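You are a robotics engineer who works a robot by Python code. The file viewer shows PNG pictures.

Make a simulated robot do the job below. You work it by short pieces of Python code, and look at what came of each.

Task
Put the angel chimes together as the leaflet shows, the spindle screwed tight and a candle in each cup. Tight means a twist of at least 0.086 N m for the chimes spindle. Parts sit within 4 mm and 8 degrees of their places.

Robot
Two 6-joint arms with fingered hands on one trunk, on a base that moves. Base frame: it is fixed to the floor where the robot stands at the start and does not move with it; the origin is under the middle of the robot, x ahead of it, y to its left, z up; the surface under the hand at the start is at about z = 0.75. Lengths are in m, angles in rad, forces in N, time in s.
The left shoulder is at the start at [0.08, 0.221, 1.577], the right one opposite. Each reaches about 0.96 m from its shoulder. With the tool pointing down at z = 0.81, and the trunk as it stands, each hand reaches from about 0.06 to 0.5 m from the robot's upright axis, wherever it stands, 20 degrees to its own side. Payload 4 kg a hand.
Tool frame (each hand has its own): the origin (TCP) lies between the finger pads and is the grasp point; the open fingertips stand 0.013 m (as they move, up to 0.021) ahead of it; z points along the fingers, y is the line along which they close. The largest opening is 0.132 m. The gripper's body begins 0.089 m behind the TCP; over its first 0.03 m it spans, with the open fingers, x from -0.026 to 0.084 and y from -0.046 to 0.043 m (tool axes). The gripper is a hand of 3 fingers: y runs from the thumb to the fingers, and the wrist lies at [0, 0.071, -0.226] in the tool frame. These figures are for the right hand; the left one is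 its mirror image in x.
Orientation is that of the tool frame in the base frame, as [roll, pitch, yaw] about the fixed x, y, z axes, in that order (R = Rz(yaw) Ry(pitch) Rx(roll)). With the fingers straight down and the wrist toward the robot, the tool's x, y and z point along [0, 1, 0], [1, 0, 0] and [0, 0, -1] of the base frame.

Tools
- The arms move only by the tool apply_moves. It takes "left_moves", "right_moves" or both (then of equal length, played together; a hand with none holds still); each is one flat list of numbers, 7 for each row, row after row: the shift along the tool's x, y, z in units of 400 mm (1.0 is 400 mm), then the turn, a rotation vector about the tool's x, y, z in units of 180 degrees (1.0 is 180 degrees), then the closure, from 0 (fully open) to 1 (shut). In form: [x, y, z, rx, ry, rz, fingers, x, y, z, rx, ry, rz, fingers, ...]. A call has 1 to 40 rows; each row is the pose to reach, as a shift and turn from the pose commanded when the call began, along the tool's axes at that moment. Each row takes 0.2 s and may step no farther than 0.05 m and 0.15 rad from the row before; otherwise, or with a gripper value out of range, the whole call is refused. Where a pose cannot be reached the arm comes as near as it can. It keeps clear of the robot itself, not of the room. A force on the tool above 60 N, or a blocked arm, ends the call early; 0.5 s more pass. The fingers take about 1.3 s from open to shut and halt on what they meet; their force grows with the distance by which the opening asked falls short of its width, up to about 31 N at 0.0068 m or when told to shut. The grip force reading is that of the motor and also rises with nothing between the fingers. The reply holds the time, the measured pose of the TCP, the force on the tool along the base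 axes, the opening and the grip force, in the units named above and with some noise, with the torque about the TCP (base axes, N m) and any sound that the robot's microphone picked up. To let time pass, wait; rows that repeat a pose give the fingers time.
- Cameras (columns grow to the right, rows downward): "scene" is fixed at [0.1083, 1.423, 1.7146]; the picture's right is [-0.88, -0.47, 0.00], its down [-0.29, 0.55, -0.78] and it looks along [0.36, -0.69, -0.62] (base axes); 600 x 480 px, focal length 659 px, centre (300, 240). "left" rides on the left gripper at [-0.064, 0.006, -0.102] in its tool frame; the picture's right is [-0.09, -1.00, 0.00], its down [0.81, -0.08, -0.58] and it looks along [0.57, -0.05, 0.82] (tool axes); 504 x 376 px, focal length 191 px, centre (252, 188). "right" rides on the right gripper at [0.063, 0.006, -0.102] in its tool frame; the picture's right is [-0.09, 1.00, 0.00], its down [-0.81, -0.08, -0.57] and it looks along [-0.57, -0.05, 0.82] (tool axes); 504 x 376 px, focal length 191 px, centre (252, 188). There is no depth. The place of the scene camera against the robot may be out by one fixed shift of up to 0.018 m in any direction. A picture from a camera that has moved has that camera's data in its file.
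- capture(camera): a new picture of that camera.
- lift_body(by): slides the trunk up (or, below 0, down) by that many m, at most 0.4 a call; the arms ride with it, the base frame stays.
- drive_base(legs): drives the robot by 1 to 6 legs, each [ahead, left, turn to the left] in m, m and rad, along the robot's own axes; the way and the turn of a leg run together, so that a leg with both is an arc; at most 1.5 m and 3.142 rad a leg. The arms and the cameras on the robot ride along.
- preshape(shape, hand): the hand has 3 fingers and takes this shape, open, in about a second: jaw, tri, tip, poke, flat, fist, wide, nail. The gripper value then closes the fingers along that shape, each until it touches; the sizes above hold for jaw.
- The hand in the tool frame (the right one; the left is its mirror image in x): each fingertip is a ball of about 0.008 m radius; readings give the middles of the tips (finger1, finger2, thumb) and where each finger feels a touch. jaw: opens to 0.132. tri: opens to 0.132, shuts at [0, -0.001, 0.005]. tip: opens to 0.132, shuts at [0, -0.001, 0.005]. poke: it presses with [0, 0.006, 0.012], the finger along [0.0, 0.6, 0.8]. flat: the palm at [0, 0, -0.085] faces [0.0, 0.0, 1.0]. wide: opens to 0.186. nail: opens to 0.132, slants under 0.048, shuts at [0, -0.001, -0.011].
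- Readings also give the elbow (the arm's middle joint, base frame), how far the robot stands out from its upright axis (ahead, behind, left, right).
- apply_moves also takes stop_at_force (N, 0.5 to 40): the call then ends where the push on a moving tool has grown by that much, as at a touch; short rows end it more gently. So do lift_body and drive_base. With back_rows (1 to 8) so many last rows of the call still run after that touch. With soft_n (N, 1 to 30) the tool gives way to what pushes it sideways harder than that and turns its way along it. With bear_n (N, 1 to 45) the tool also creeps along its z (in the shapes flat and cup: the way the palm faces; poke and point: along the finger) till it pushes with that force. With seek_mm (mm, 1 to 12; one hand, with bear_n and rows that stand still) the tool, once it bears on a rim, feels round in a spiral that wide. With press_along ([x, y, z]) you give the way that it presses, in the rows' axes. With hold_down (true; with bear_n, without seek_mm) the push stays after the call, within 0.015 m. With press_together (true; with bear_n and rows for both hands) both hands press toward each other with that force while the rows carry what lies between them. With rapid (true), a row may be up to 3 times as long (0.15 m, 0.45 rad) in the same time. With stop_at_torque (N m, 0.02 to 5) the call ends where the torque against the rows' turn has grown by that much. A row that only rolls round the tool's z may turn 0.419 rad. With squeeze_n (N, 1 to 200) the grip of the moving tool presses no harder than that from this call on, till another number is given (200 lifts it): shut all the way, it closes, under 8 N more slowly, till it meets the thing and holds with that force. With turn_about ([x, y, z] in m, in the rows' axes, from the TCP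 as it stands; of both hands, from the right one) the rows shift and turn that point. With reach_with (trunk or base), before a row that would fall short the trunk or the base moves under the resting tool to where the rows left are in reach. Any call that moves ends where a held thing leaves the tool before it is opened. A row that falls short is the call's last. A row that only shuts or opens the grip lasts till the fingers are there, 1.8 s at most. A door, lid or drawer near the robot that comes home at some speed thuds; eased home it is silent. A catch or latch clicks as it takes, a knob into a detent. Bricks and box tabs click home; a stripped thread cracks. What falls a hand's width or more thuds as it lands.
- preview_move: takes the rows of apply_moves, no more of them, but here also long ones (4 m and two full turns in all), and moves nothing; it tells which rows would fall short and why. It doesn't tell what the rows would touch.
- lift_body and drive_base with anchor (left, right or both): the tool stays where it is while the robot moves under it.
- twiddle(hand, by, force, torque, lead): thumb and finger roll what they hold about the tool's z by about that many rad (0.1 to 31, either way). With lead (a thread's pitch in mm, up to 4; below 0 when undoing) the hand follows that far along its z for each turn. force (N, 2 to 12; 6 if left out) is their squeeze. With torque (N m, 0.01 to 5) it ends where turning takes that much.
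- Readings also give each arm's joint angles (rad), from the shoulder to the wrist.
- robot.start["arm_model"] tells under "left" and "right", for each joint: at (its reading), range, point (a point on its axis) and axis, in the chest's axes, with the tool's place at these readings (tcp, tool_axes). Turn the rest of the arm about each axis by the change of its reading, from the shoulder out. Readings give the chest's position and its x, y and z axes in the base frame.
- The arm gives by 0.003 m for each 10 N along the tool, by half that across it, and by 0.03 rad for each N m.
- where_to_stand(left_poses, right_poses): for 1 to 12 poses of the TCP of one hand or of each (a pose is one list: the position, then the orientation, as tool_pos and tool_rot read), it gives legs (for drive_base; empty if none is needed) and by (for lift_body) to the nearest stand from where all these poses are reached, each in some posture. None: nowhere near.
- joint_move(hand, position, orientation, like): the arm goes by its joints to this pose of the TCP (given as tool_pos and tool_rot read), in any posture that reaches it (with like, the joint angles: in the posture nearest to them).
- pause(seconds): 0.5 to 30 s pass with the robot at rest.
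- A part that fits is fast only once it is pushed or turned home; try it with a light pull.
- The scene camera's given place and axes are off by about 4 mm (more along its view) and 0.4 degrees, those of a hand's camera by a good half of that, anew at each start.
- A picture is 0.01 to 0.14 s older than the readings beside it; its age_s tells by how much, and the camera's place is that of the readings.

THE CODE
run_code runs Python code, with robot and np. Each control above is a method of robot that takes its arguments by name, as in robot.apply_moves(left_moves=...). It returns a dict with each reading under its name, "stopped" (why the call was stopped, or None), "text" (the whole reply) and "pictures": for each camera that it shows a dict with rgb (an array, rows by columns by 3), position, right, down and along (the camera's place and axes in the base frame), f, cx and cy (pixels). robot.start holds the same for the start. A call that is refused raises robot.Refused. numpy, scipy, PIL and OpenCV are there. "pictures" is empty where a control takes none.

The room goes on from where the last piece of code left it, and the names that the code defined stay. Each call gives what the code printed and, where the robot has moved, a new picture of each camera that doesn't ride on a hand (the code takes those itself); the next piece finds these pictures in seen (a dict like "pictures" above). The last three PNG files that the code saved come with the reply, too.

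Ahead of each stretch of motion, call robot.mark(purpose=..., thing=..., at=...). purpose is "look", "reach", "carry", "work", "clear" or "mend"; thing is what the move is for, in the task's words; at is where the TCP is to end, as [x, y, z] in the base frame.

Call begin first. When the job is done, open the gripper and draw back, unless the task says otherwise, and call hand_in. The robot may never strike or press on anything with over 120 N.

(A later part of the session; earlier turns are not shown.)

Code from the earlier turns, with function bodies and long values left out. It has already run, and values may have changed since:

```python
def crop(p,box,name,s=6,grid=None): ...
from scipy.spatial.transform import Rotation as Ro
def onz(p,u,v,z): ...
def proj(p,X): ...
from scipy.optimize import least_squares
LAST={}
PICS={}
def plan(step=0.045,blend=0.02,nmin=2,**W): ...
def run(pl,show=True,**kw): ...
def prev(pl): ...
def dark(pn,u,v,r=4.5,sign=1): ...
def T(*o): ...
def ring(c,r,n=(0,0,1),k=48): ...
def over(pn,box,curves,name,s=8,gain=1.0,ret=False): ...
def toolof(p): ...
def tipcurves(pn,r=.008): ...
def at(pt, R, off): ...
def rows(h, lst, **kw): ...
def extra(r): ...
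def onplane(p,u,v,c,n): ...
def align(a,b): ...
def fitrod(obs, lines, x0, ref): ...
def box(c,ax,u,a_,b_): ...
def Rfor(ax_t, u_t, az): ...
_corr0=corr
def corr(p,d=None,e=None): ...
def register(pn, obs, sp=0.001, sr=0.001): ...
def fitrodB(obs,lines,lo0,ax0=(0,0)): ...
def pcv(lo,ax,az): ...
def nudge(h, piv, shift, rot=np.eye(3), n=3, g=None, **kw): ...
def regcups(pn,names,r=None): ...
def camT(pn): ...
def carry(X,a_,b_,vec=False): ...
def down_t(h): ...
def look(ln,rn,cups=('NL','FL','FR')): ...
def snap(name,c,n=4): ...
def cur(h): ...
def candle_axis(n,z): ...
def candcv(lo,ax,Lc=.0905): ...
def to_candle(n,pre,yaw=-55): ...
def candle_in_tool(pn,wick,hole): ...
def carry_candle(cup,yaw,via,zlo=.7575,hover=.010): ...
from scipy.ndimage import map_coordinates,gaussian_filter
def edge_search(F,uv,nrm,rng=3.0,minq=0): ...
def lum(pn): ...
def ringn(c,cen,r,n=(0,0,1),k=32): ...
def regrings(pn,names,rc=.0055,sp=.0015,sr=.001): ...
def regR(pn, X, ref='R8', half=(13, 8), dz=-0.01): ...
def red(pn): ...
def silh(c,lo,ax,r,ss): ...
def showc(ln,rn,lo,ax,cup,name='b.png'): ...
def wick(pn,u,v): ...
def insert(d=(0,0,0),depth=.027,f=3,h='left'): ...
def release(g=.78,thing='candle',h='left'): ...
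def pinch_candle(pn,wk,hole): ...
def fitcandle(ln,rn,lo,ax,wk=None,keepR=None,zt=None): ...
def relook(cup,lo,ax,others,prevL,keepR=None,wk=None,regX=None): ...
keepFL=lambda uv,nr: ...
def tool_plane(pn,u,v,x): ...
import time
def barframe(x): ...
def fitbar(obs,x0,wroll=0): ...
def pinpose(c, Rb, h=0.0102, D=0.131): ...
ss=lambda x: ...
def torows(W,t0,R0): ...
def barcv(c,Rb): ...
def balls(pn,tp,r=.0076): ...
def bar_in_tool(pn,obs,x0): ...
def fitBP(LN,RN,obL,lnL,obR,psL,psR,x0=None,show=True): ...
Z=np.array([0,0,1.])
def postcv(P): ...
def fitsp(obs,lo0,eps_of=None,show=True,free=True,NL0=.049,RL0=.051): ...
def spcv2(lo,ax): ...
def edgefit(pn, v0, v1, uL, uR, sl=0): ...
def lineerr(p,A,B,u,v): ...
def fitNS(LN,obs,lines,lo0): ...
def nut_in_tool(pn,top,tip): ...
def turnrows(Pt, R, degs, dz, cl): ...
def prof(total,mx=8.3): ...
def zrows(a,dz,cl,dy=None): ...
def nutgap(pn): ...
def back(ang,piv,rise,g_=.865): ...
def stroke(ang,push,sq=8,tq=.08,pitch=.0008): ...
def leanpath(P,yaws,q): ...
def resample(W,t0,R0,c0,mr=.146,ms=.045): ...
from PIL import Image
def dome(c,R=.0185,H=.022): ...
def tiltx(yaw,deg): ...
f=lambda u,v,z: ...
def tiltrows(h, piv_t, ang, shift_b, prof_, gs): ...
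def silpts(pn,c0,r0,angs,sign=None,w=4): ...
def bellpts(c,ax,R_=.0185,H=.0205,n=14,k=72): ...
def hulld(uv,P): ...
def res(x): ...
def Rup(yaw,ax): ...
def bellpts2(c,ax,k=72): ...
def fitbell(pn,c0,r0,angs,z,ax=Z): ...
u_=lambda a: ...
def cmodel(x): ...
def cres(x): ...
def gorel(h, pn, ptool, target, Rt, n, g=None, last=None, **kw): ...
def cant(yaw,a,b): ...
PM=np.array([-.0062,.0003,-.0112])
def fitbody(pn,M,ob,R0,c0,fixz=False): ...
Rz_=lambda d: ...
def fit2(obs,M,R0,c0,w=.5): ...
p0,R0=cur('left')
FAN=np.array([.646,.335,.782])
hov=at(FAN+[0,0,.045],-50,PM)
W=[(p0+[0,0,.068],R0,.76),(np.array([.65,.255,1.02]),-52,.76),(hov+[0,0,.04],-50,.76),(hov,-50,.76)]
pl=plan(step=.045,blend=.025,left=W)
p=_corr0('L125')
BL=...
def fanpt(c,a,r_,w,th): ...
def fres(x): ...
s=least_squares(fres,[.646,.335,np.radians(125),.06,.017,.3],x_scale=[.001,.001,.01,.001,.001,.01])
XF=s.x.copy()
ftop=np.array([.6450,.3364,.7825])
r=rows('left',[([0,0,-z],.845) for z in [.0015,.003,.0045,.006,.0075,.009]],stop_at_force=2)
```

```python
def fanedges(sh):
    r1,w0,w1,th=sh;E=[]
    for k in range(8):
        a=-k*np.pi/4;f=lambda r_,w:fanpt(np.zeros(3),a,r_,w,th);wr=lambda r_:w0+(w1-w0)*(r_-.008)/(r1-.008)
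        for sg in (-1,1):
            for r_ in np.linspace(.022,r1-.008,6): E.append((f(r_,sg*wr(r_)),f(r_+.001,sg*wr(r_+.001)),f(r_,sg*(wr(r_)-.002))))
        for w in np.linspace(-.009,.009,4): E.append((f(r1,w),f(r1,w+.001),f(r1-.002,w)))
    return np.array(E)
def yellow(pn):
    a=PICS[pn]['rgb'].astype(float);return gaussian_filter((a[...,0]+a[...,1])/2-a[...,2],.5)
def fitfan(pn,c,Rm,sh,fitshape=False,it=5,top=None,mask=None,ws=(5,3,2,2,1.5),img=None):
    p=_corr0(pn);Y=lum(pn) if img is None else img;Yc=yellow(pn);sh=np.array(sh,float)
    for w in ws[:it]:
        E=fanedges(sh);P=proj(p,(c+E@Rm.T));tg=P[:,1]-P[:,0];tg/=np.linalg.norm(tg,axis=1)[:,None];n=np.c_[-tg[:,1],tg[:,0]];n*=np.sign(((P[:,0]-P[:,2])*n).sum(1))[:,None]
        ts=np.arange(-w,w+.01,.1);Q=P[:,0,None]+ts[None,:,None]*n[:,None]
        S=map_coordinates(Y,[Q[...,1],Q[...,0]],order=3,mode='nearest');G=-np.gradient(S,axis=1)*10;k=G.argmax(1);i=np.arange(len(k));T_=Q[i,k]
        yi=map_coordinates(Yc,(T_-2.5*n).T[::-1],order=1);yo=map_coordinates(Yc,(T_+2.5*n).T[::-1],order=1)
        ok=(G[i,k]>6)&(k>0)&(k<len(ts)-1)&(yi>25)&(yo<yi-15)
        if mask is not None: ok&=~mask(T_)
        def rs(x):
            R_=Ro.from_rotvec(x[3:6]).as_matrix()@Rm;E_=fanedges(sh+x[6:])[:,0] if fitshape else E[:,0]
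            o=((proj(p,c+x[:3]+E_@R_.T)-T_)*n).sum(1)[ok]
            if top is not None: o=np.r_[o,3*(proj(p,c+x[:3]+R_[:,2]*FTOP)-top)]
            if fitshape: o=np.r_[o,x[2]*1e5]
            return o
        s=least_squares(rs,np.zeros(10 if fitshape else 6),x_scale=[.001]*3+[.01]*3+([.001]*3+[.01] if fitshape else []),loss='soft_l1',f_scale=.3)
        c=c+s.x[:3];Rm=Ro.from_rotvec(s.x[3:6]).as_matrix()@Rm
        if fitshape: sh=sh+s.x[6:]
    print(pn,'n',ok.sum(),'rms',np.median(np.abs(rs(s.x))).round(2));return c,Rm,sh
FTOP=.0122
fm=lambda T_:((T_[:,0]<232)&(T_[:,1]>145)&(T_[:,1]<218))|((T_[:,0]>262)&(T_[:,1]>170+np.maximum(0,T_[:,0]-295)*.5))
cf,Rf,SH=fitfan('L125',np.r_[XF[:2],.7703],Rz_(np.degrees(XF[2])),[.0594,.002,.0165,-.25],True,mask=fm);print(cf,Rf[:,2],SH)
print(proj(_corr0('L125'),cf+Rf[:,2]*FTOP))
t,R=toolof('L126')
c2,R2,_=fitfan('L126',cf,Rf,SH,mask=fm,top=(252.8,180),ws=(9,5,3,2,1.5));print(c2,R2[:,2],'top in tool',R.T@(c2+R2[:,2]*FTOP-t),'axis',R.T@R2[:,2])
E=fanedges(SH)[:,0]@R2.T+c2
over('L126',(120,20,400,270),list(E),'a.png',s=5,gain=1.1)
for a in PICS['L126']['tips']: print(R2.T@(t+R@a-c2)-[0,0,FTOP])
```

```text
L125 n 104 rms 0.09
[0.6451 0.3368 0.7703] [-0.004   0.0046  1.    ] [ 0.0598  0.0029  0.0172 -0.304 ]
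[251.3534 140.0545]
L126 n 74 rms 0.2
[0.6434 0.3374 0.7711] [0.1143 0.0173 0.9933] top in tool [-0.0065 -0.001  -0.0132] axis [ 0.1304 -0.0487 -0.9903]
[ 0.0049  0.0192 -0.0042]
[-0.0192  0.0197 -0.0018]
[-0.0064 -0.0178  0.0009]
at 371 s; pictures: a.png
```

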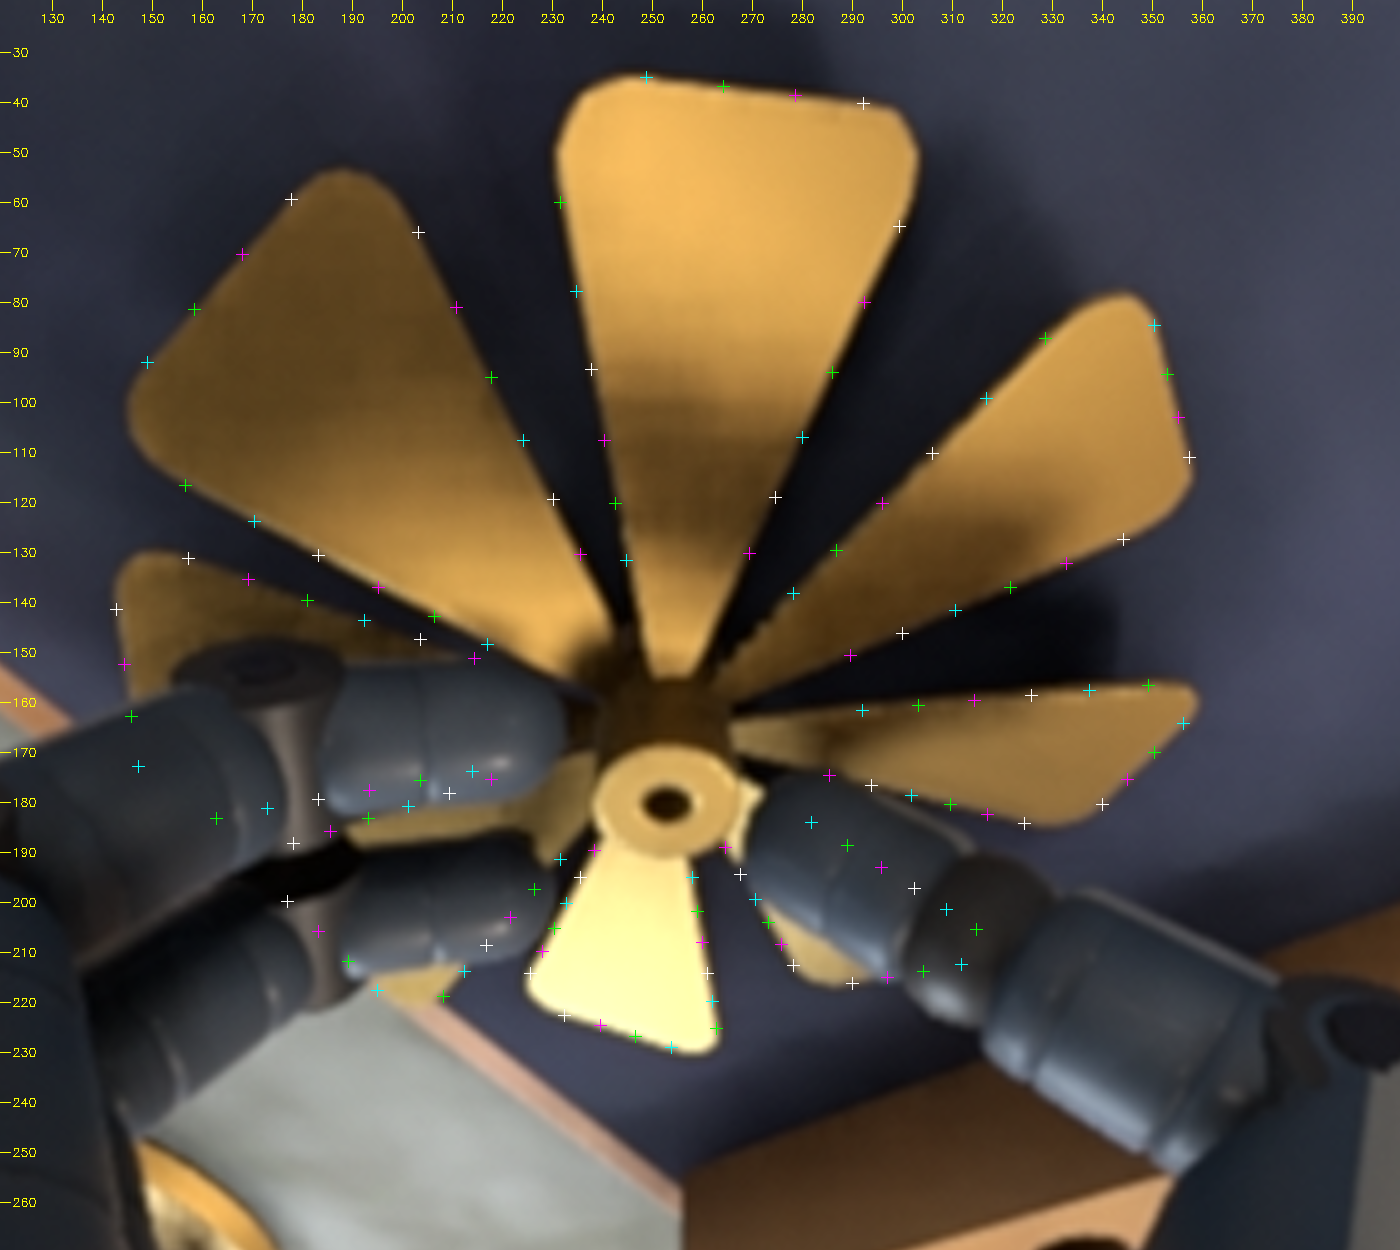

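```python
robot.mark(purpose='reach',thing='fan',at=[0.6495,0.3315,0.770])
r=rows('left',[([0,0,-.0005],1.0)],squeeze_n=8);time.sleep(1.0);extra(r);snap('L127','left')
robot.mark(purpose='carry',thing='fan',at=[0.6495,0.3315,0.781])
r=rows('left',[([0,0,z],1.0) for z in [.002,.006,.011]]);time.sleep(.8);extra(r);snap('L128','left')
over('L127',(120,20,400,270),tipcurves('L127'),'a.png',s=4,gain=1.1)
over('L128',(120,20,400,270),tipcurves('L128'),'b.png',s=4,gain=1.1)
```

```text
t 372.0 stopped: None
  left [0.6497, 0.3306, 0.771] [177.39  -4.18 -50.08] F [0.4, 0.6, 1.7] M [0.04, 0.01, 0.02] gap 0.006 g 0.2
  right [0.5537, -0.0258, 0.933] [ 179.74   29.97 -125.25] F [-0.5, -1.0, 0.6] M [0.0, -0.02, 0.02] gap 0.1318 g 0.0
   left_fingertips [[-0.0119, 0.0134, -0.009], [0.0117, 0.0099, -0.0099], [-0.0003, -0.0126, -0.0113]]
   left_touch [[-0.01, 0.0086, -0.0062], None, [-0.0022, -0.0087, -0.0066]]
   right_fingertips [[0.0129, 0.0738, 0.0045], [-0.0122, 0.0744, 0.0051], [-0.0008, -0.0755, 0.004]]
   left joints allow a turn about the tool's z of [0.873, -5.236]
t 373.1 stopped: None
  left [0.6482, 0.3317, 0.78] [177.27  -4.18 -50.08] F [-0.5, 0.5, 0.2] M [0.01, 0.02, 0.0] gap 0.006 g 8.1
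  right [0.5537, -0.0258, 0.933] [ 179.74   29.97 -125.25] F [0.1, -0.3, -0.4] M [-0.02, 0.0, -0.02] gap 0.1318 g 0.0
   left_fingertips [[-0.0122, 0.0145, -0.0094], [0.0118, 0.0051, -0.0132], [0.0006, -0.0113, -0.0133]]
   left_touch [[-0.01, 0.009, -0.0077], None, [-0.003, -0.0055, -0.0116]]
   right_fingertips [[0.0129, 0.0738, 0.0045], [-0.0122, 0.0744, 0.0051], [-0.0008, -0.0755, 0.004]]
   left joints allow a turn about the tool's z of [0.873, -5.236]
at 373 s; pictures: scene, a.png, b.png
```

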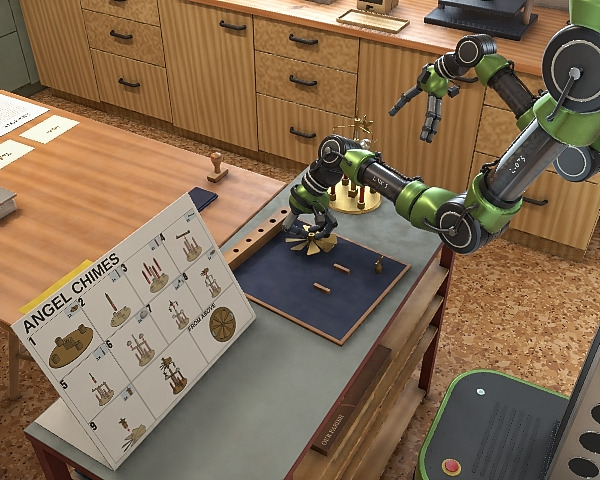

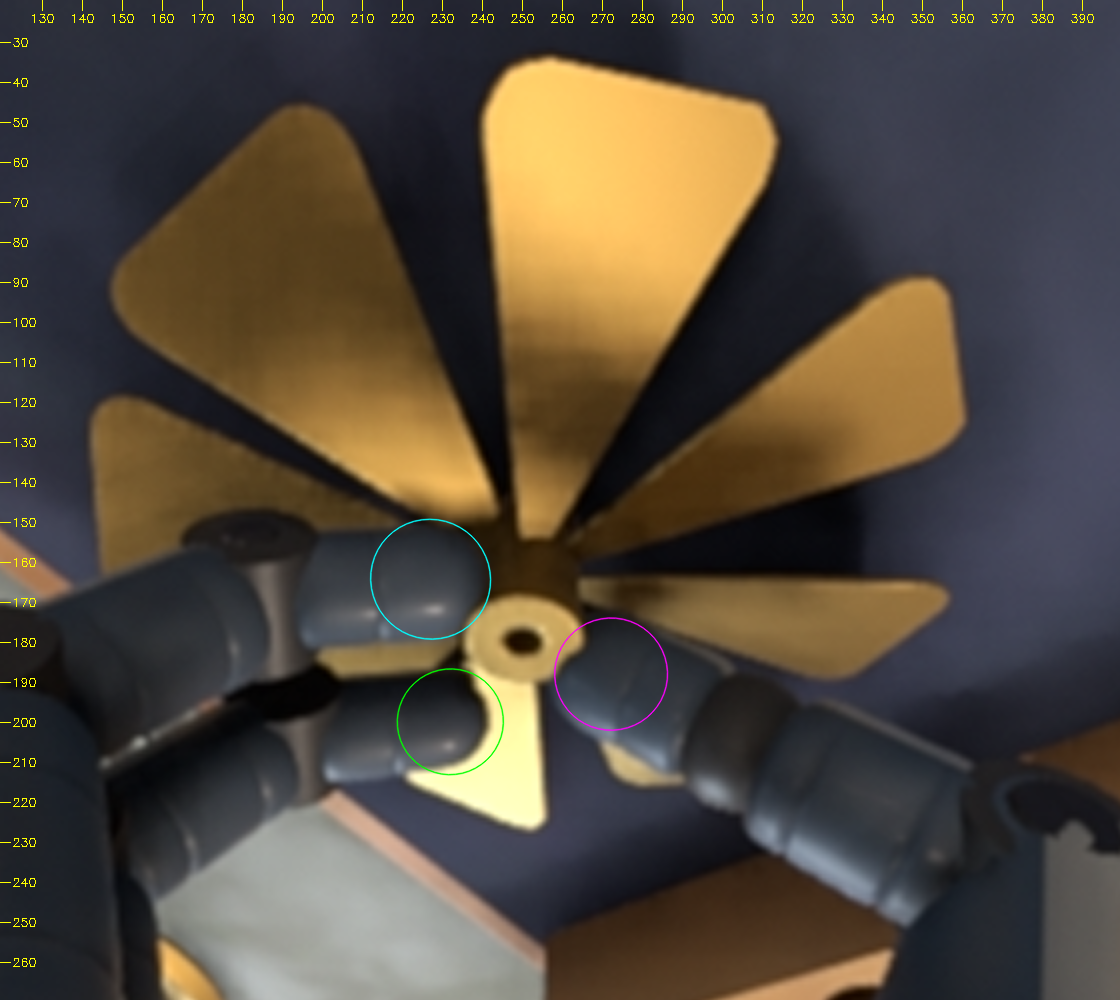

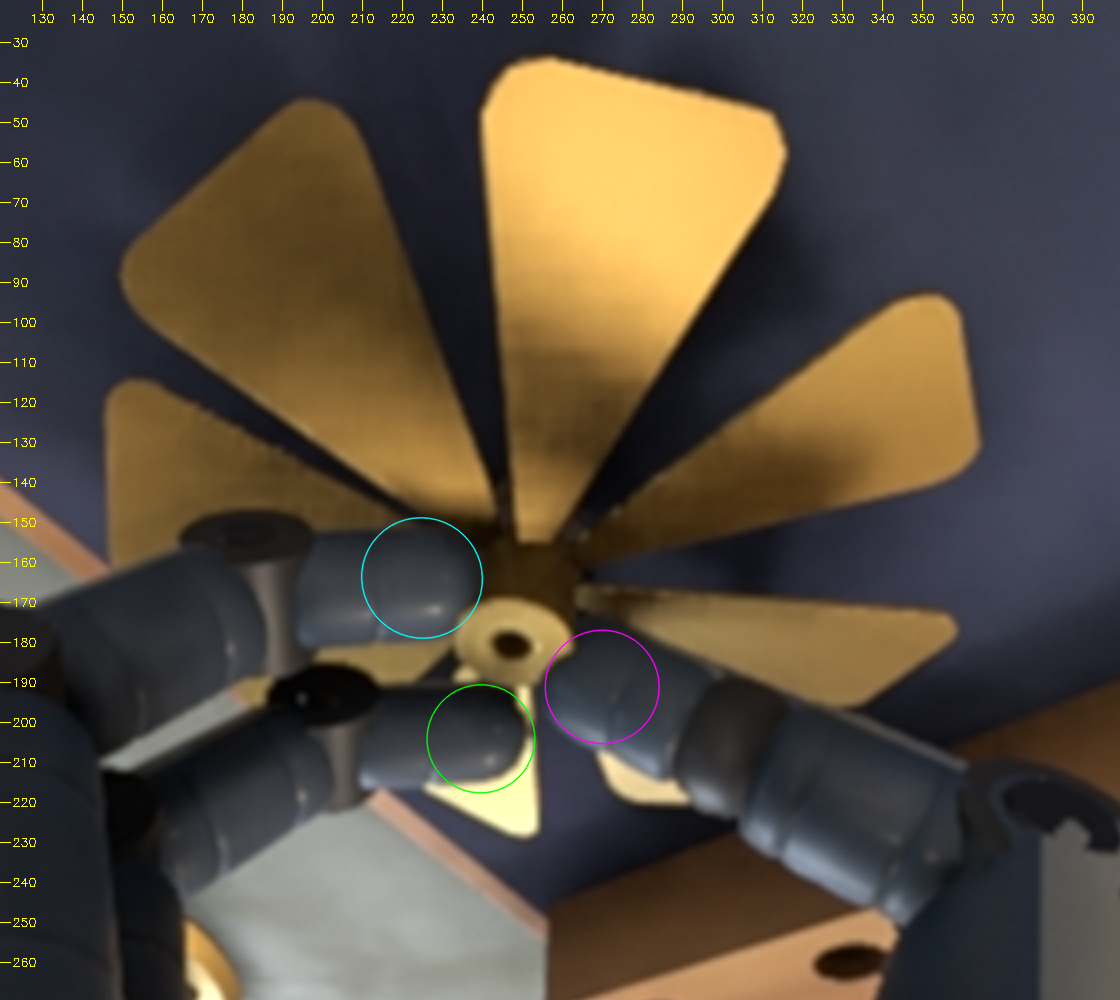

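```python
t,R=toolof('L128')
fm2=lambda T_:((T_[:,0]<254)&(T_[:,1]>145)&(T_[:,1]<218))|((T_[:,0]>257)&(T_[:,1]>170+np.maximum(0,T_[:,0]-285)*.5))
t6,R6=toolof('L126');ci=t+R@R6.T@(c2-t6);Ri=R@R6.T@R2@Rz_(-6)
c3,R3,_=fitfan('L128',ci,Ri,SH,mask=fm2,top=(247.3,180.6),ws=(9,5,3,2,1.5));print(c3,R3[:,2],'top in tool',R.T@(c3+R3[:,2]*FTOP-t),'axis',R.T@R3[:,2])
for a in list(PICS['L128']['tips'])+[x for x in LAST['left_touch'] if x]: print(R3.T@(t+R@np.array(a)-c3)-[0,0,FTOP])
time.sleep(2.5);snap('L129','left');t9,R9=toolof('L129')
c4,R4,_=fitfan('L129',t9+R9@R.T@(c3-t),R9@R.T@R3,SH,mask=fm2,top=(247.3,180.6),ws=(3,2,1.5),it=3);print('top in tool',R9.T@(c4+R4[:,2]*FTOP-t9),'axis',R9.T@R4[:,2])
E=fanedges(SH)[:,0]@R4.T+c4
over('L129',(120,20,400,270),list(E),'a.png',s=4,gain=1.1)
over('L129',(210,140,300,220),[ring(c4+R4[:,2]*FTOP,.0078,R4[:,2])],'b.png',s=12,gain=1.4)
print(np.abs(lum('L129')-lum('L128'))[30:230,140:370].mean())
```

```text
L128 n 70 rms 0.19
[0.6419 0.3365 0.7822] [ 0.035  -0.1014  0.9942] top in tool [-0.0063  0.0018 -0.0136] axis [ 0.171   0.086  -0.9815]
[ 0.0035  0.0136 -0.004 ]
[-0.0181  0.0009  0.003 ]
[-0.0052 -0.0139 -0.0002]
[ 0.0017  0.008  -0.0058]
[-0.0027 -0.0076 -0.002 ]
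L129 n 70 rms 0.2
top in tool [-0.0063  0.0018 -0.0136] axis [ 0.1711  0.0858 -0.9815]
5.017828804347826
at 373 s; pictures: a.png, b.png
```

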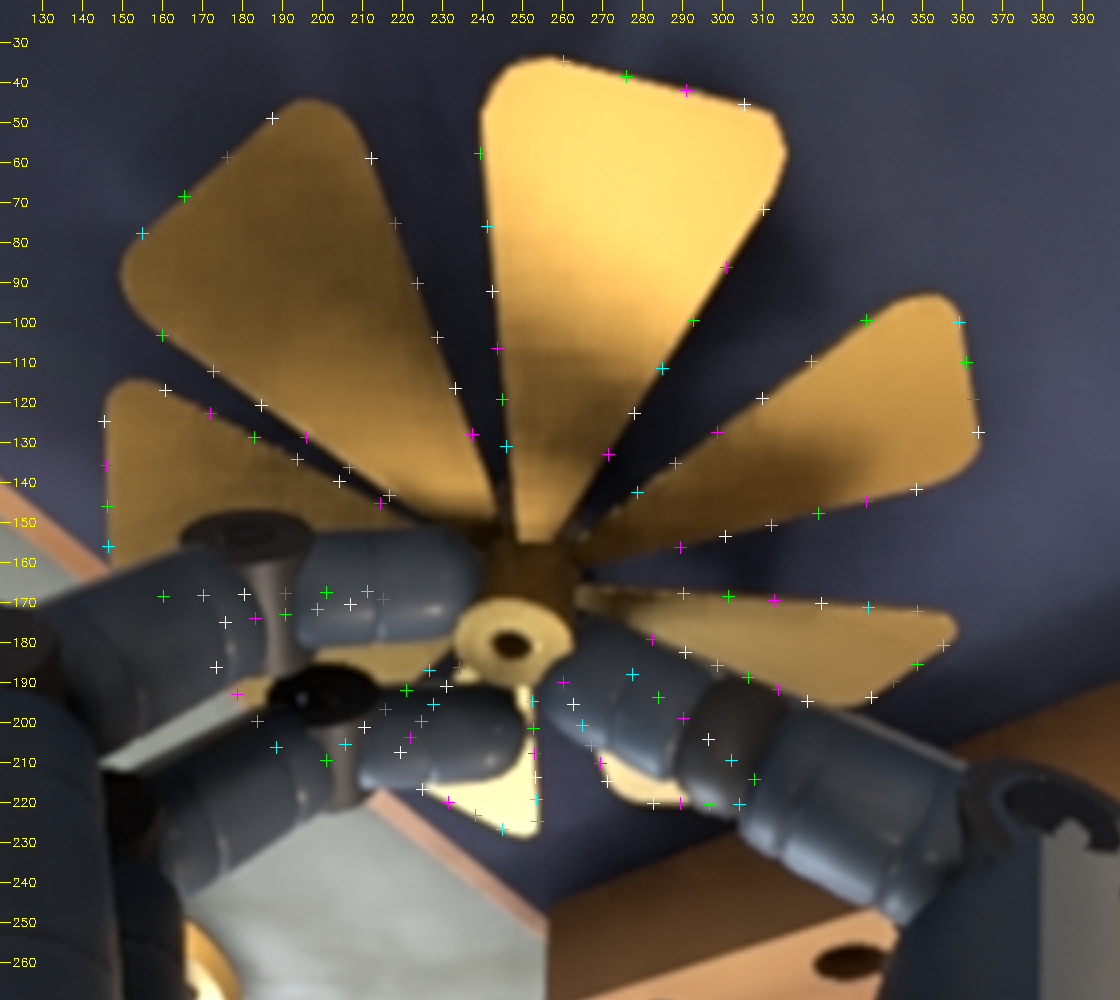

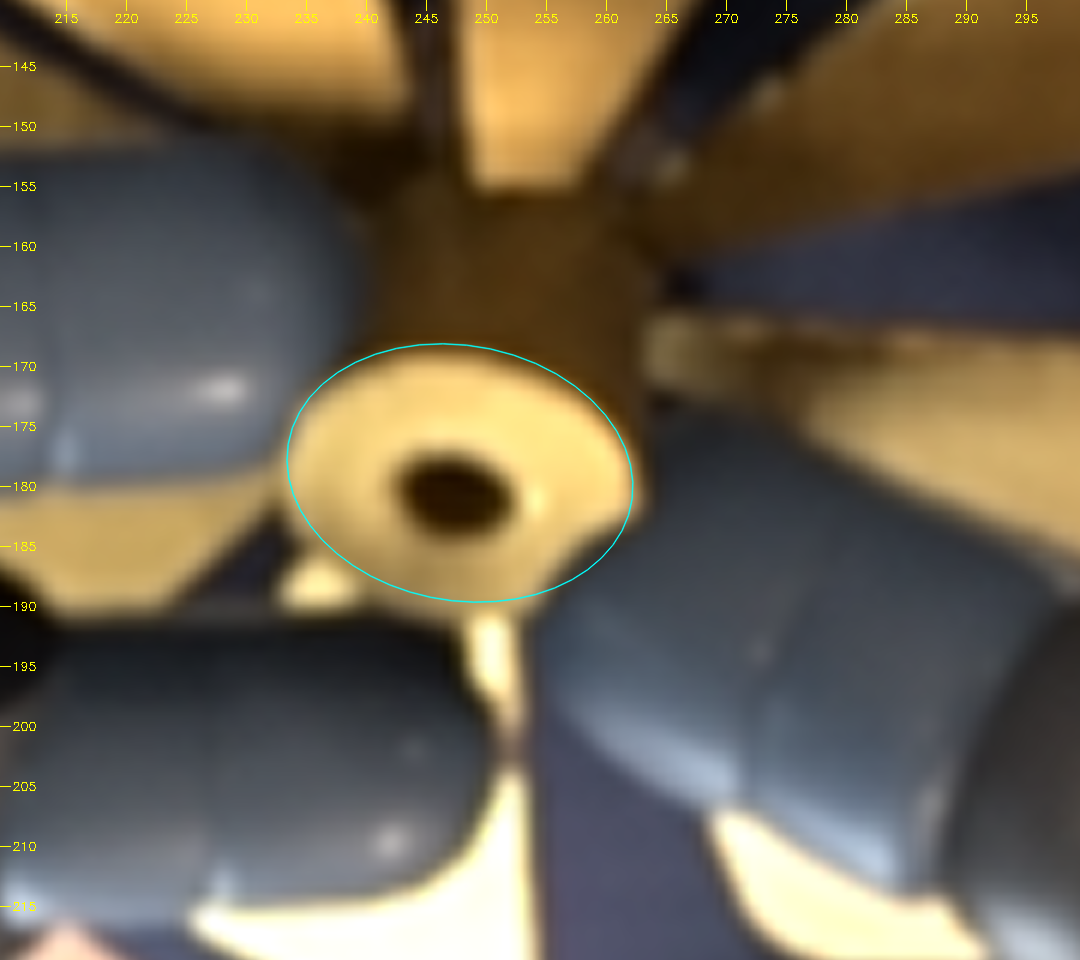

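```python
FB=-.0118
def fan_in_tool(pn,FT,RT,top=(247.3,180.6)):
    t,R=toolof(pn);c,Rm,_=fitfan(pn,t+R@FT,R@RT,SH,mask=fm2,top=top,ws=(4,3,2,1.5),it=4);return R.T@(c-t),R.T@Rm
FT=R9.T@(c4-t9);RT=R9.T@R4;AXF=RT[:,2];HF=FT+AXF*FB
Rb=Rup(-55,AXF);p0,R0=cur('left')
robot.mark(purpose='carry',thing='fan',at=(p0+[0,0,.05]).tolist())
r=run(plan(step=.02,left=[(p0+[0,0,.05],Rup(-51,AXF))]));extra(r);snap('L130','left')
FT2,RT2=fan_in_tool('L130',FT,RT);print(FT2-FT,RT2[:,2]-AXF)
PINC=np.array([.6452,.0945,1.005])
if np.linalg.norm(FT2-FT)<.0006 and np.linalg.norm(RT2[:,2]-AXF)<.02:
    W=[(at([.645,.30,1.035],Rb,HF),Rb),(at([.645,.17,1.04],Rb,HF),Rb),(at(PINC+[0,0,.030],Rb,HF),Rb)]
    pl=plan(step=.035,blend=.06,left=W);r=prev(pl)
    if 'every row is in reach' in r['text']:
        robot.mark(purpose='carry',thing='fan',at=W[-1][0].tolist())
        r=run(pl);time.sleep(.8);extra(r);snap('L131','left');snap('R131','right');snap('S42','scene')
        over('L131',(120,20,400,270),[PINC,np.array([[.6452,.0945,.922],PINC])],'a.png',s=5,gain=1.1)
        over('R131',(190,220,330,340),[PINC],'b.png',s=10,gain=1.1)
```

```text
t 374.4 stopped: None
  left [0.6499, 0.332, 0.8306] [174.81  -9.91 -50.13] F [0.4, -0.4, -0.3] M [0.02, -0.03, -0.02] gap 0.0057 g 7.9
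  right [0.5539, -0.0258, 0.9329] [ 179.74   29.97 -125.25] F [-0.6, 0.2, -0.2] M [-0.02, -0.02, 0.02] gap 0.1318 g 0.1
   left_fingertips [[-0.0117, 0.0126, -0.0102], [0.0118, 0.0051, -0.0132], [0.0003, -0.0121, -0.0121]]
   left_touch [[-0.01, 0.0081, -0.0075], None, [-0.0026, -0.0061, -0.0098]]
   right_fingertips [[0.0129, 0.0738, 0.0045], [-0.0122, 0.0744, 0.0051], [-0.0008, -0.0755, 0.004]]
   left joints allow a turn about the tool's z of [0.698, -1.222]
L130 n 56 rms 0.35
[ 0.     -0.0001  0.    ] [ 0.0085 -0.0016  0.0014]
[17] every row is in reach
left fingertips at the last pose, as now bent (base frame): [[0.631, 0.093, 1.055], [0.651, 0.079, 1.062], [0.659, 0.098, 1.058]]
t 378.9 stopped: None
  left [0.6496, 0.0876, 1.0473] [174.81  -9.97 -54.83] F [0.2, -0.2, 0.3] M [-0.02, 0.0, 0.03] gap 0.0054 g 8.5
  right [0.5538, -0.0263, 0.9327] [ 179.74   29.97 -125.25] F [-1.1, 0.6, -0.7] M [0.02, -0.03, 0.0] gap 0.1318 g 0.1
   left_fingertips [[-0.0117, 0.0126, -0.0102], [0.0118, 0.0051, -0.0132], [0.0002, -0.0125, -0.0115]]
   left_touch [[-0.0109, 0.008, -0.0082], None, [-0.0031, -0.0074, -0.0105]]
   right_fingertips [[0.0129, 0.0738, 0.0045], [-0.0122, 0.0744, 0.0051], [-0.0008, -0.0755, 0.004]]
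   left joints allow a turn about the tool's z of [1.047, -0.524]
at 379 s; pictures: scene, a.png, b.png
```

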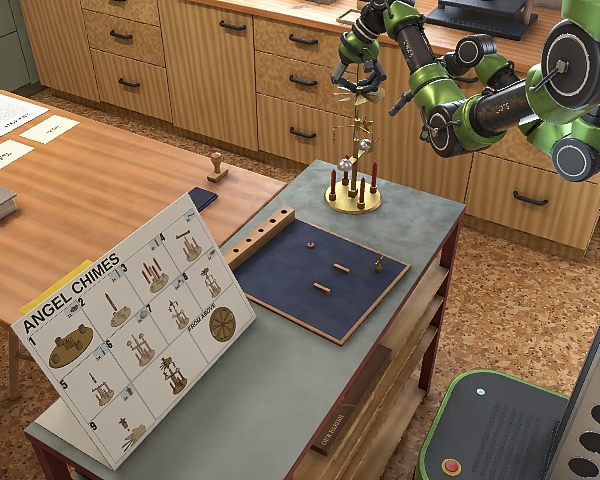

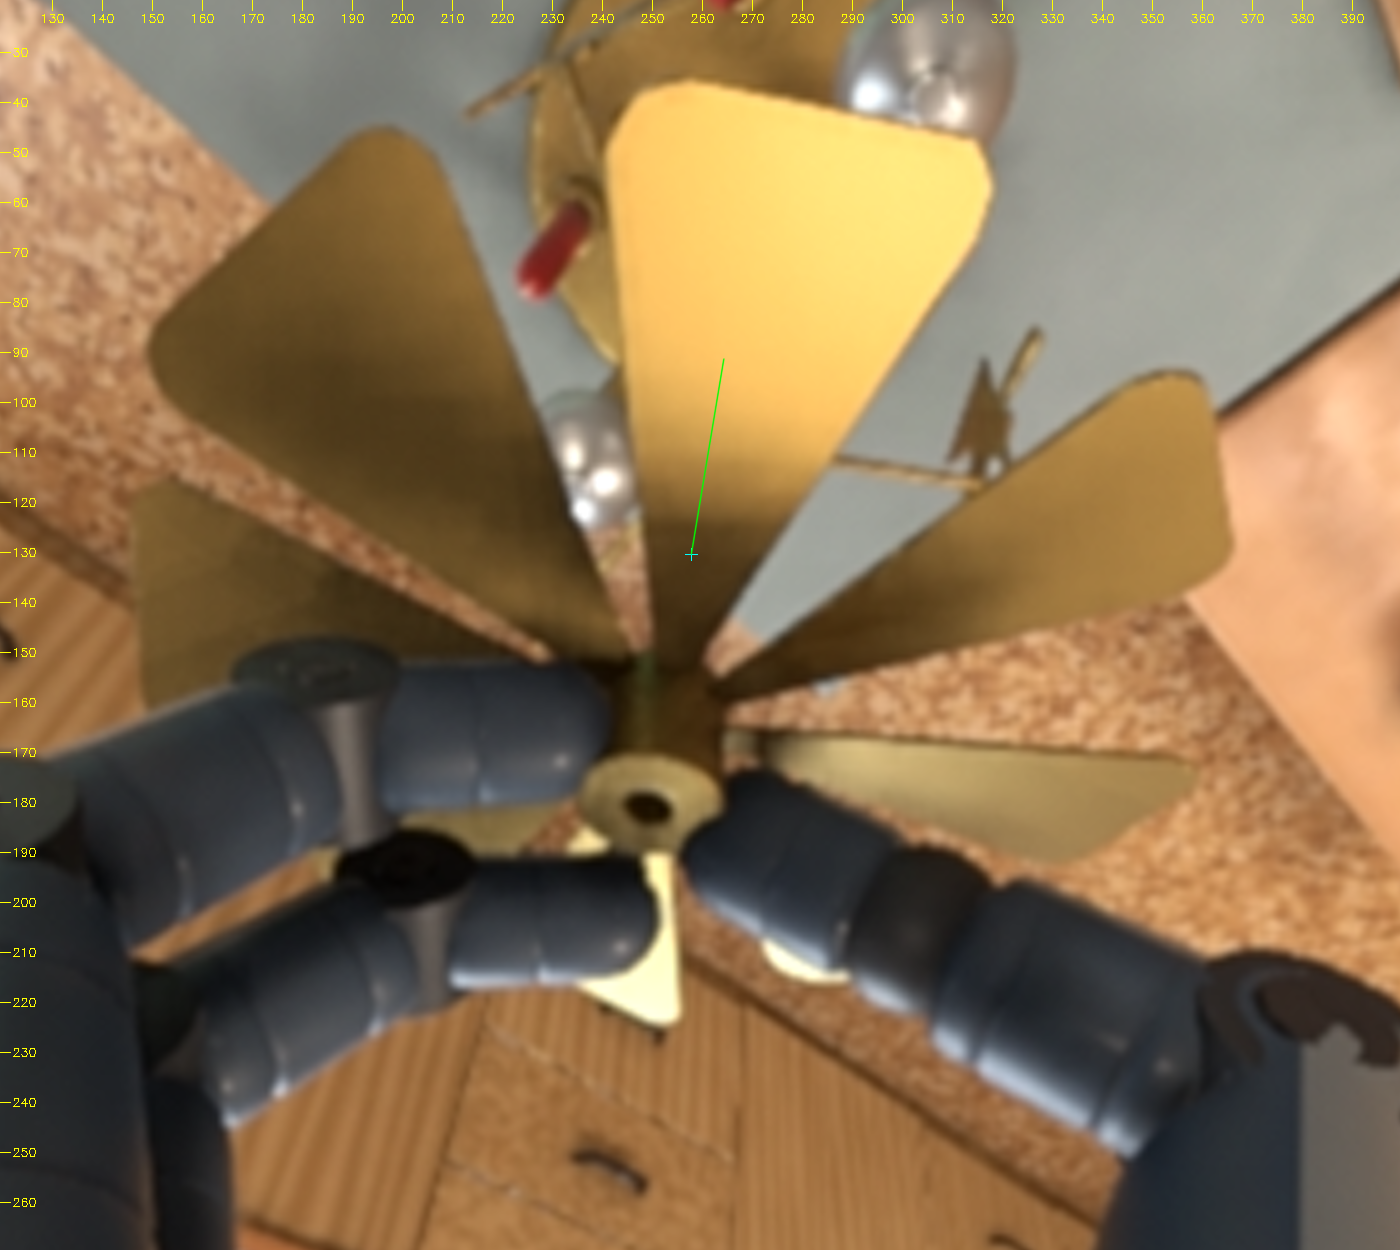

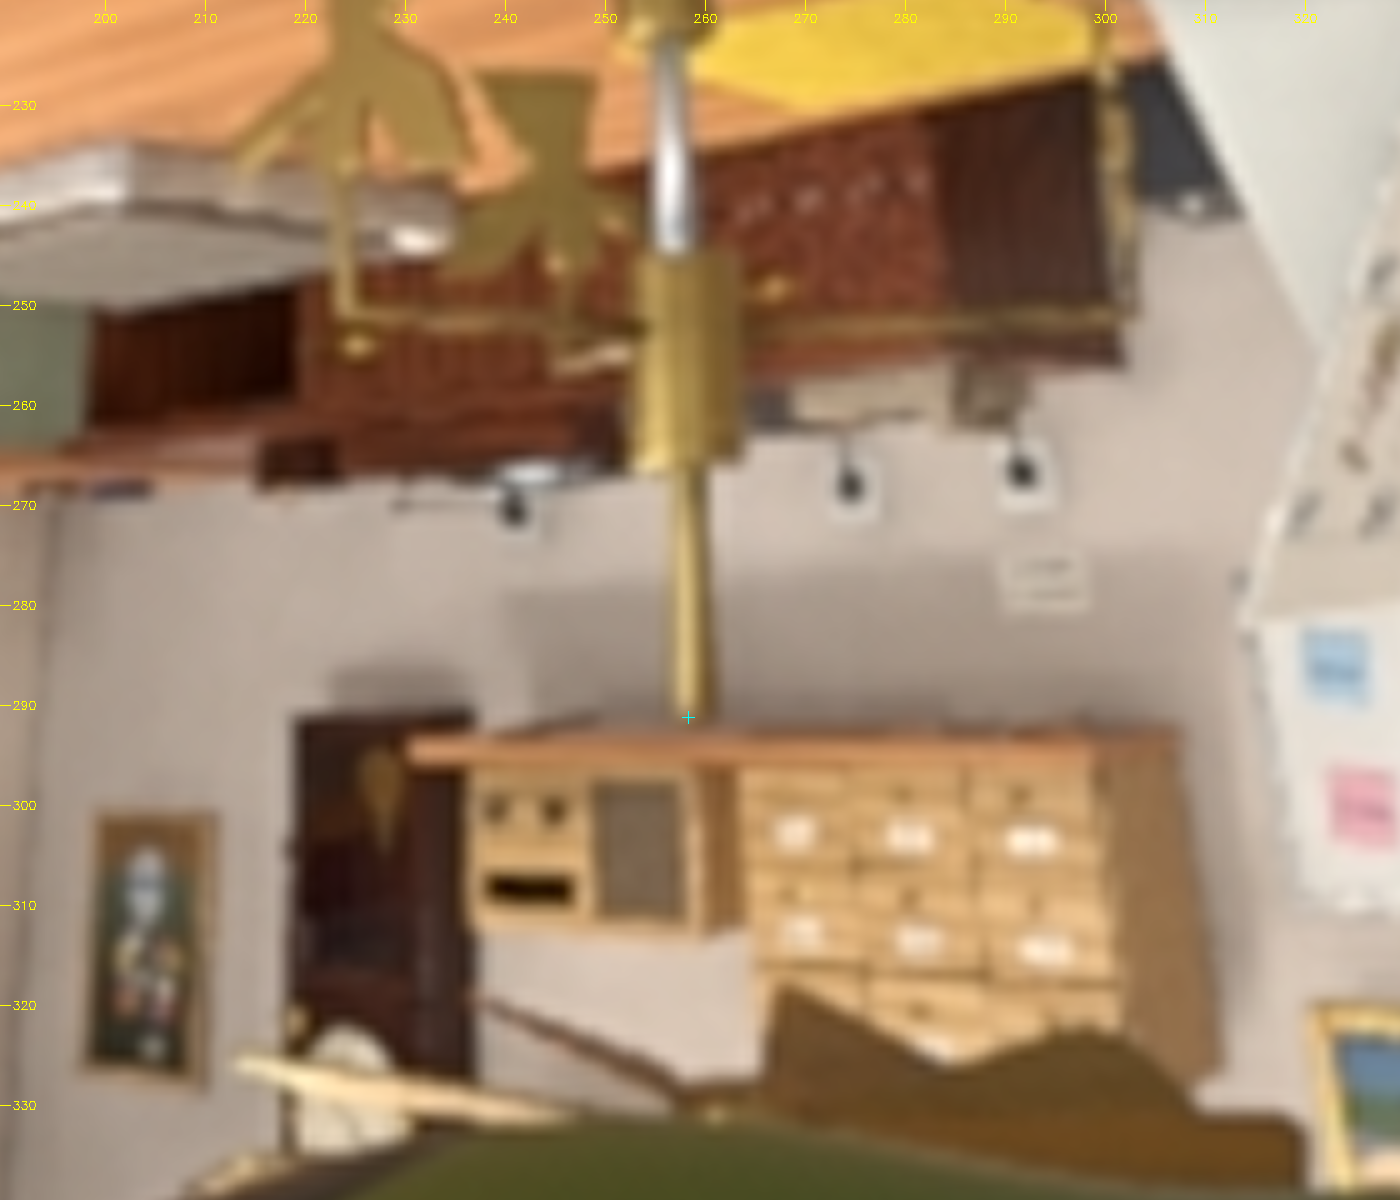

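```python
def fitfan2(pn,c,Rm,top,ws=(5,3,2,1.5,1.2),mask=fm2):
    p=_corr0(pn);A=[gaussian_filter(PICS[pn]['rgb'][...,i].astype(float),.5) for i in range(3)];E=fanedges(SH)
    for w in ws:
        P=proj(p,(c+E@Rm.T));tg=P[:,1]-P[:,0];tg/=np.linalg.norm(tg,axis=1)[:,None];n=np.c_[-tg[:,1],tg[:,0]];n*=np.sign(((P[:,0]-P[:,2])*n).sum(1))[:,None]
        ts=np.arange(-w,w+.01,.1);G=0
        for off in (-1.5,0,1.5):
            Q=P[:,0,None]+off*tg[:,None]+ts[None,:,None]*n[:,None]
            G=G+np.array([np.gradient(map_coordinates(a,[Q[...,1],Q[...,0]],order=3,mode='nearest'),axis=1)*10/3 for a in A])
        G=np.sqrt(G[0]**2+G[1]**2+2*G[2]**2);k=G.argmax(1);i=np.arange(len(k));T_=P[:,0]+ts[k][:,None]*n
        ok=(G[i,k]>12)&(k>0)&(k<len(ts)-1)&~mask(T_)
        def rs(x):
            R_=Ro.from_rotvec(x[3:6]).as_matrix()@Rm
            return np.r_[((proj(p,c+x[:3]+E[:,0]@R_.T)-T_)*n).sum(1)[ok],3*(proj(p,c+x[:3]+R_[:,2]*FTOP)-top)]
        s=least_squares(rs,np.zeros(6),x_scale=[.001]*3+[.01]*3,loss='soft_l1',f_scale=.3);c=c+s.x[:3];Rm=Ro.from_rotvec(s.x[3:6]).as_matrix()@Rm
    print(pn,'n',ok.sum(),'rms',np.median(np.abs(rs(s.x))).round(2));return c,Rm
t,R=toolof('L131');p=_corr0('L131')
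c5,R5=fitfan2('L131',t+R@FT,R@RT,(249.3,180.5));print(t,c5,R5[:,2],R.T@(c5-t),R.T@R5[:,2])
for a in list(PICS['L131']['tips']): print(R5.T@(t+R@np.array(a)-c5)-[0,0,FTOP])
E=fanedges(SH)[:,0]@R5.T+c5
over('L131',(120,20,400,270),list(E),'a.png',s=5,gain=1.1)
q=corr('R131');print(proj(q,c5),proj(q,c5-R5[:,2]*.002))
cv=[np.array([c5+R5@fanpt(np.zeros(3),-k*np.pi/4,r_,w,SH[3]) for r_,w in [(.008,-SH[1]),(SH[0],-SH[2]),(SH[0],SH[2]),(.008,SH[1])]]) for k in range(8)]
over('R131',(190,280,330,345),cv,'b.png',s=10,gain=1.1)
crop(PICS['S42'],(295,232,327,258),'c.png',s=20)
```

```text
L131 n 58 rms 0.43
[0.6497 0.0875 1.047 ] [0.6445 0.0947 1.0466] [ 0.0478 -0.0319  0.9983] [-0.0088  0.0001 -0.0011] [ 0.2256  0.068  -0.9719]
[ 0.0036  0.0123 -0.0032]
[-0.0177  0.002   0.0045]
[-0.005  -0.0141 -0.001 ]
[261.1809 334.5296] [261.166  332.2812]
at 379 s; pictures: a.png, b.png, c.png
```

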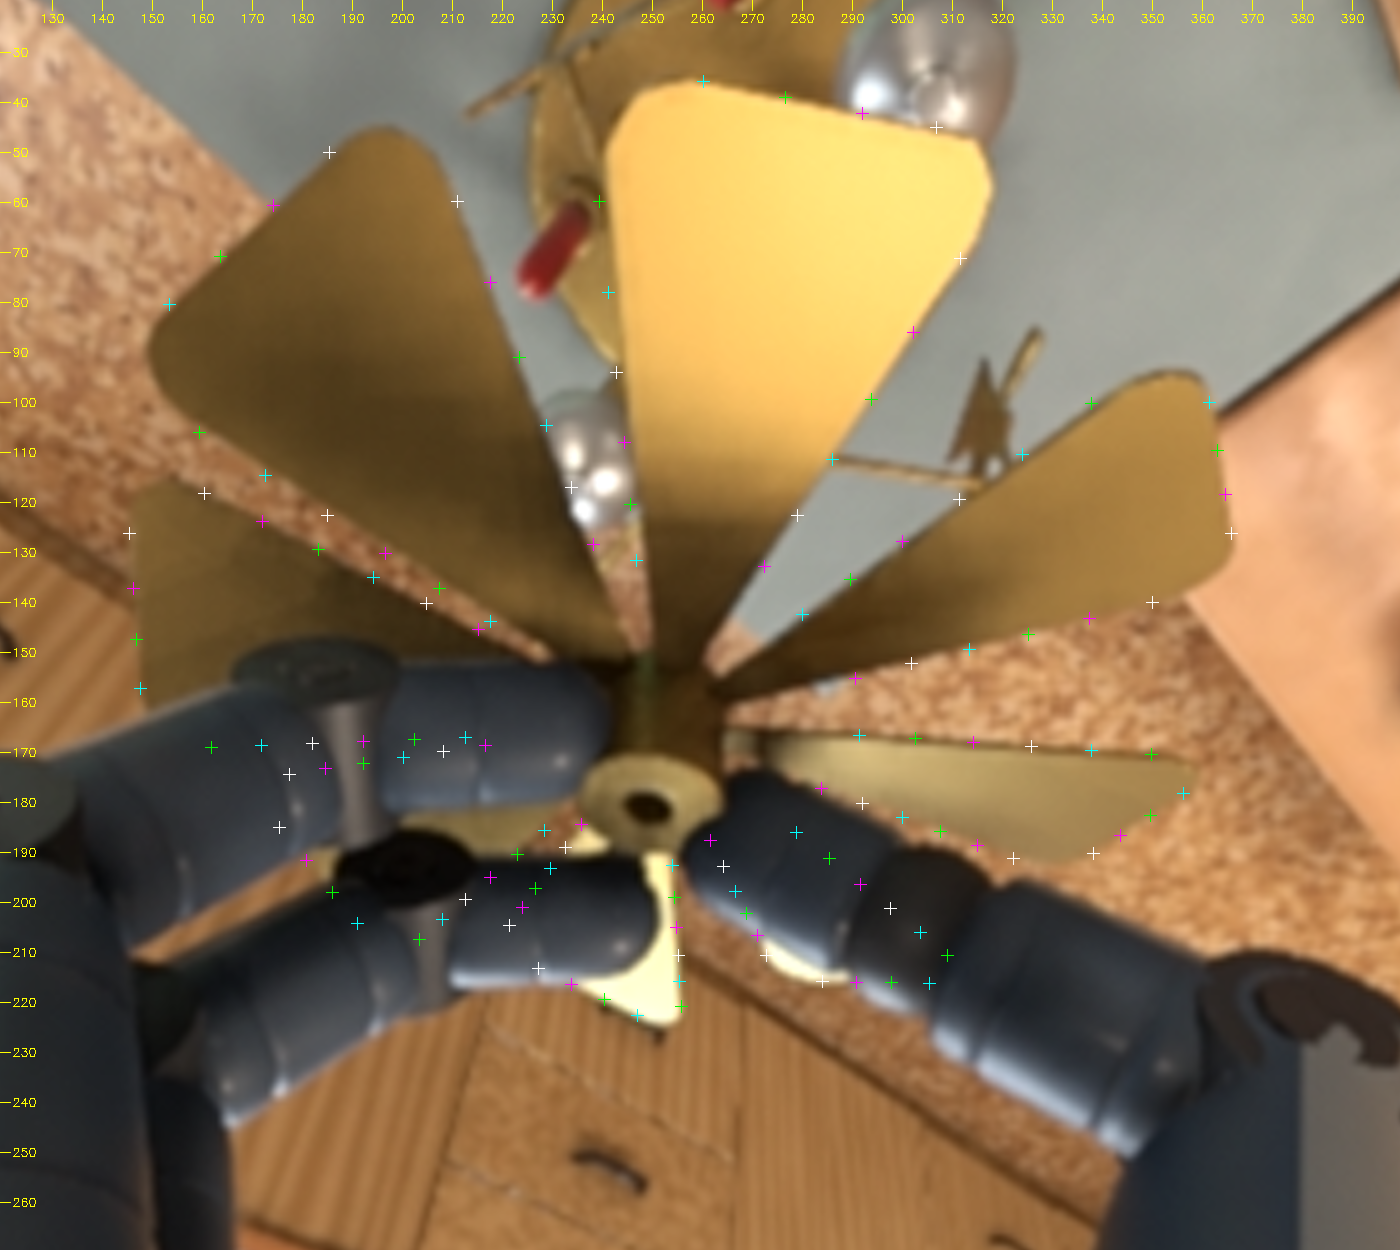

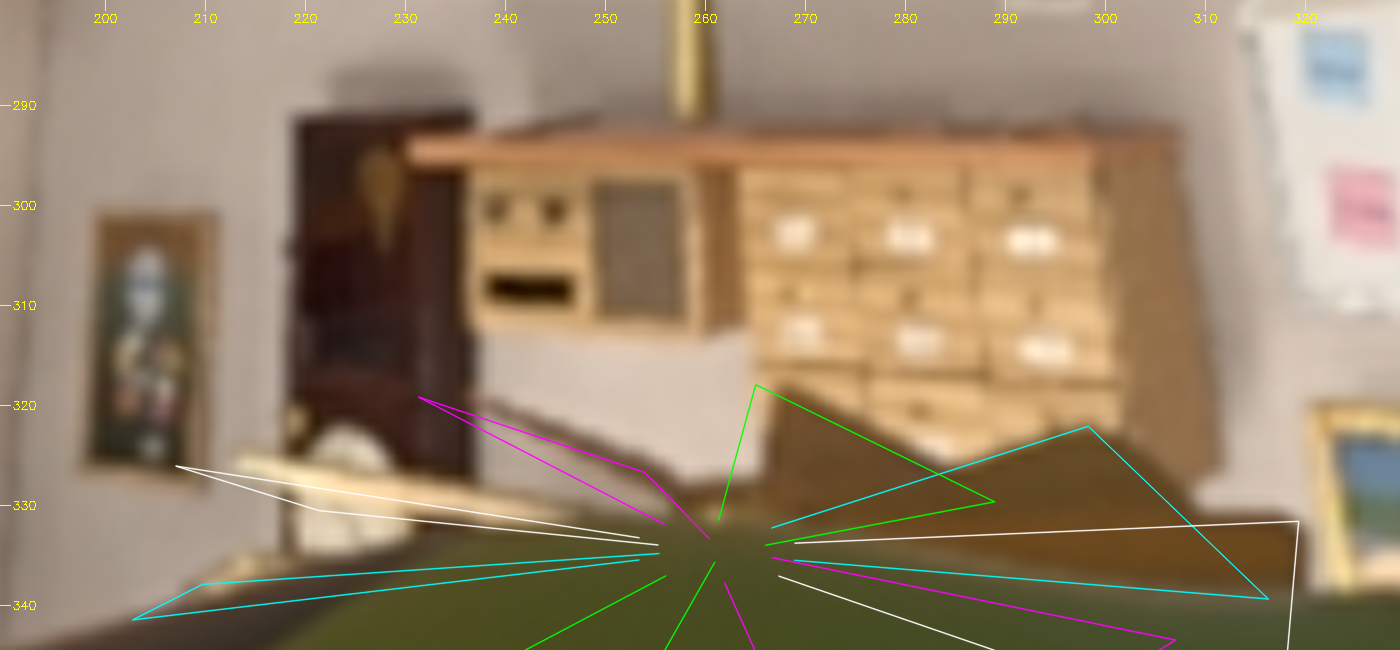

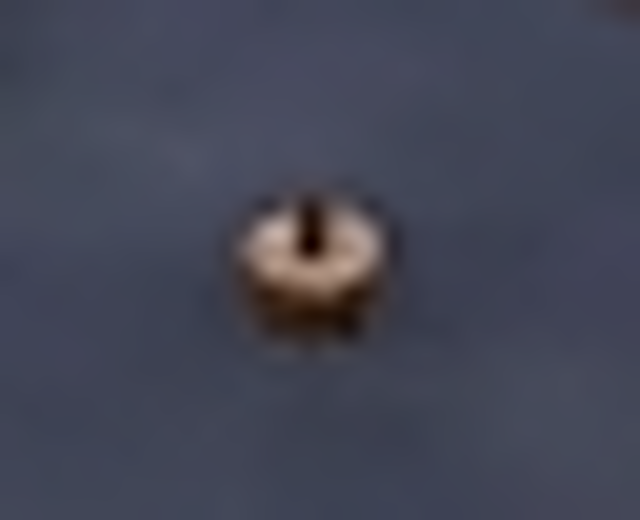

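```python
a=over('L131',(200,15,260,85),[],'a.png',s=10,gain=1.2,ret=True);b=over('L131',(275,70,335,140),[],'a.png',s=10,gain=1.2,ret=True);Image.fromarray(np.hstack([a,b])).save('a.png')
for za in [.961,.963]:
    e1=onz(p,231.3,32.7,za);m0=onz(p,287,111.3,za);m1=onz(p,315,116.2,za);d0=(m1-m0)/np.linalg.norm(m1-m0);az=np.arctan2(d0[1],d0[0])
    cA=e1-.0572*u_(az+2*np.pi/3);print(za,np.degrees(az),cA,'off line',np.cross(d0,cA-m0)[2])
p4=_corr0('L124');w4=onz(p4,213.5,108,.859);n4=onz(p4,258.7,136,.922);w=onz(p,226,77.5,.859);print(w4,n4,w,'spindle by wick',n4-w4+w)
print('right view',onplane(q,258.6,291.5,PINC,u_(np.radians(52))),onplane(q,261.2,329.5,PINC,u_(np.radians(52))))
```

```text
0.961 32.27711318643002 [0.6445 0.0923 0.961 ] off line -0.0009730285688057706
0.963 32.2771131864299 [0.6446 0.0927 0.963 ] off line -0.0015326282287747156
[0.6064 0.0586 0.859 ] [0.6439 0.0936 0.922 ] [0.6072 0.0559 0.859 ] spindle by wick [0.6447 0.0909 0.922 ]
right view [0.6449 0.0947 1.0052] [0.6444 0.0951 1.0421]
at 379 s; pictures: a.png
```

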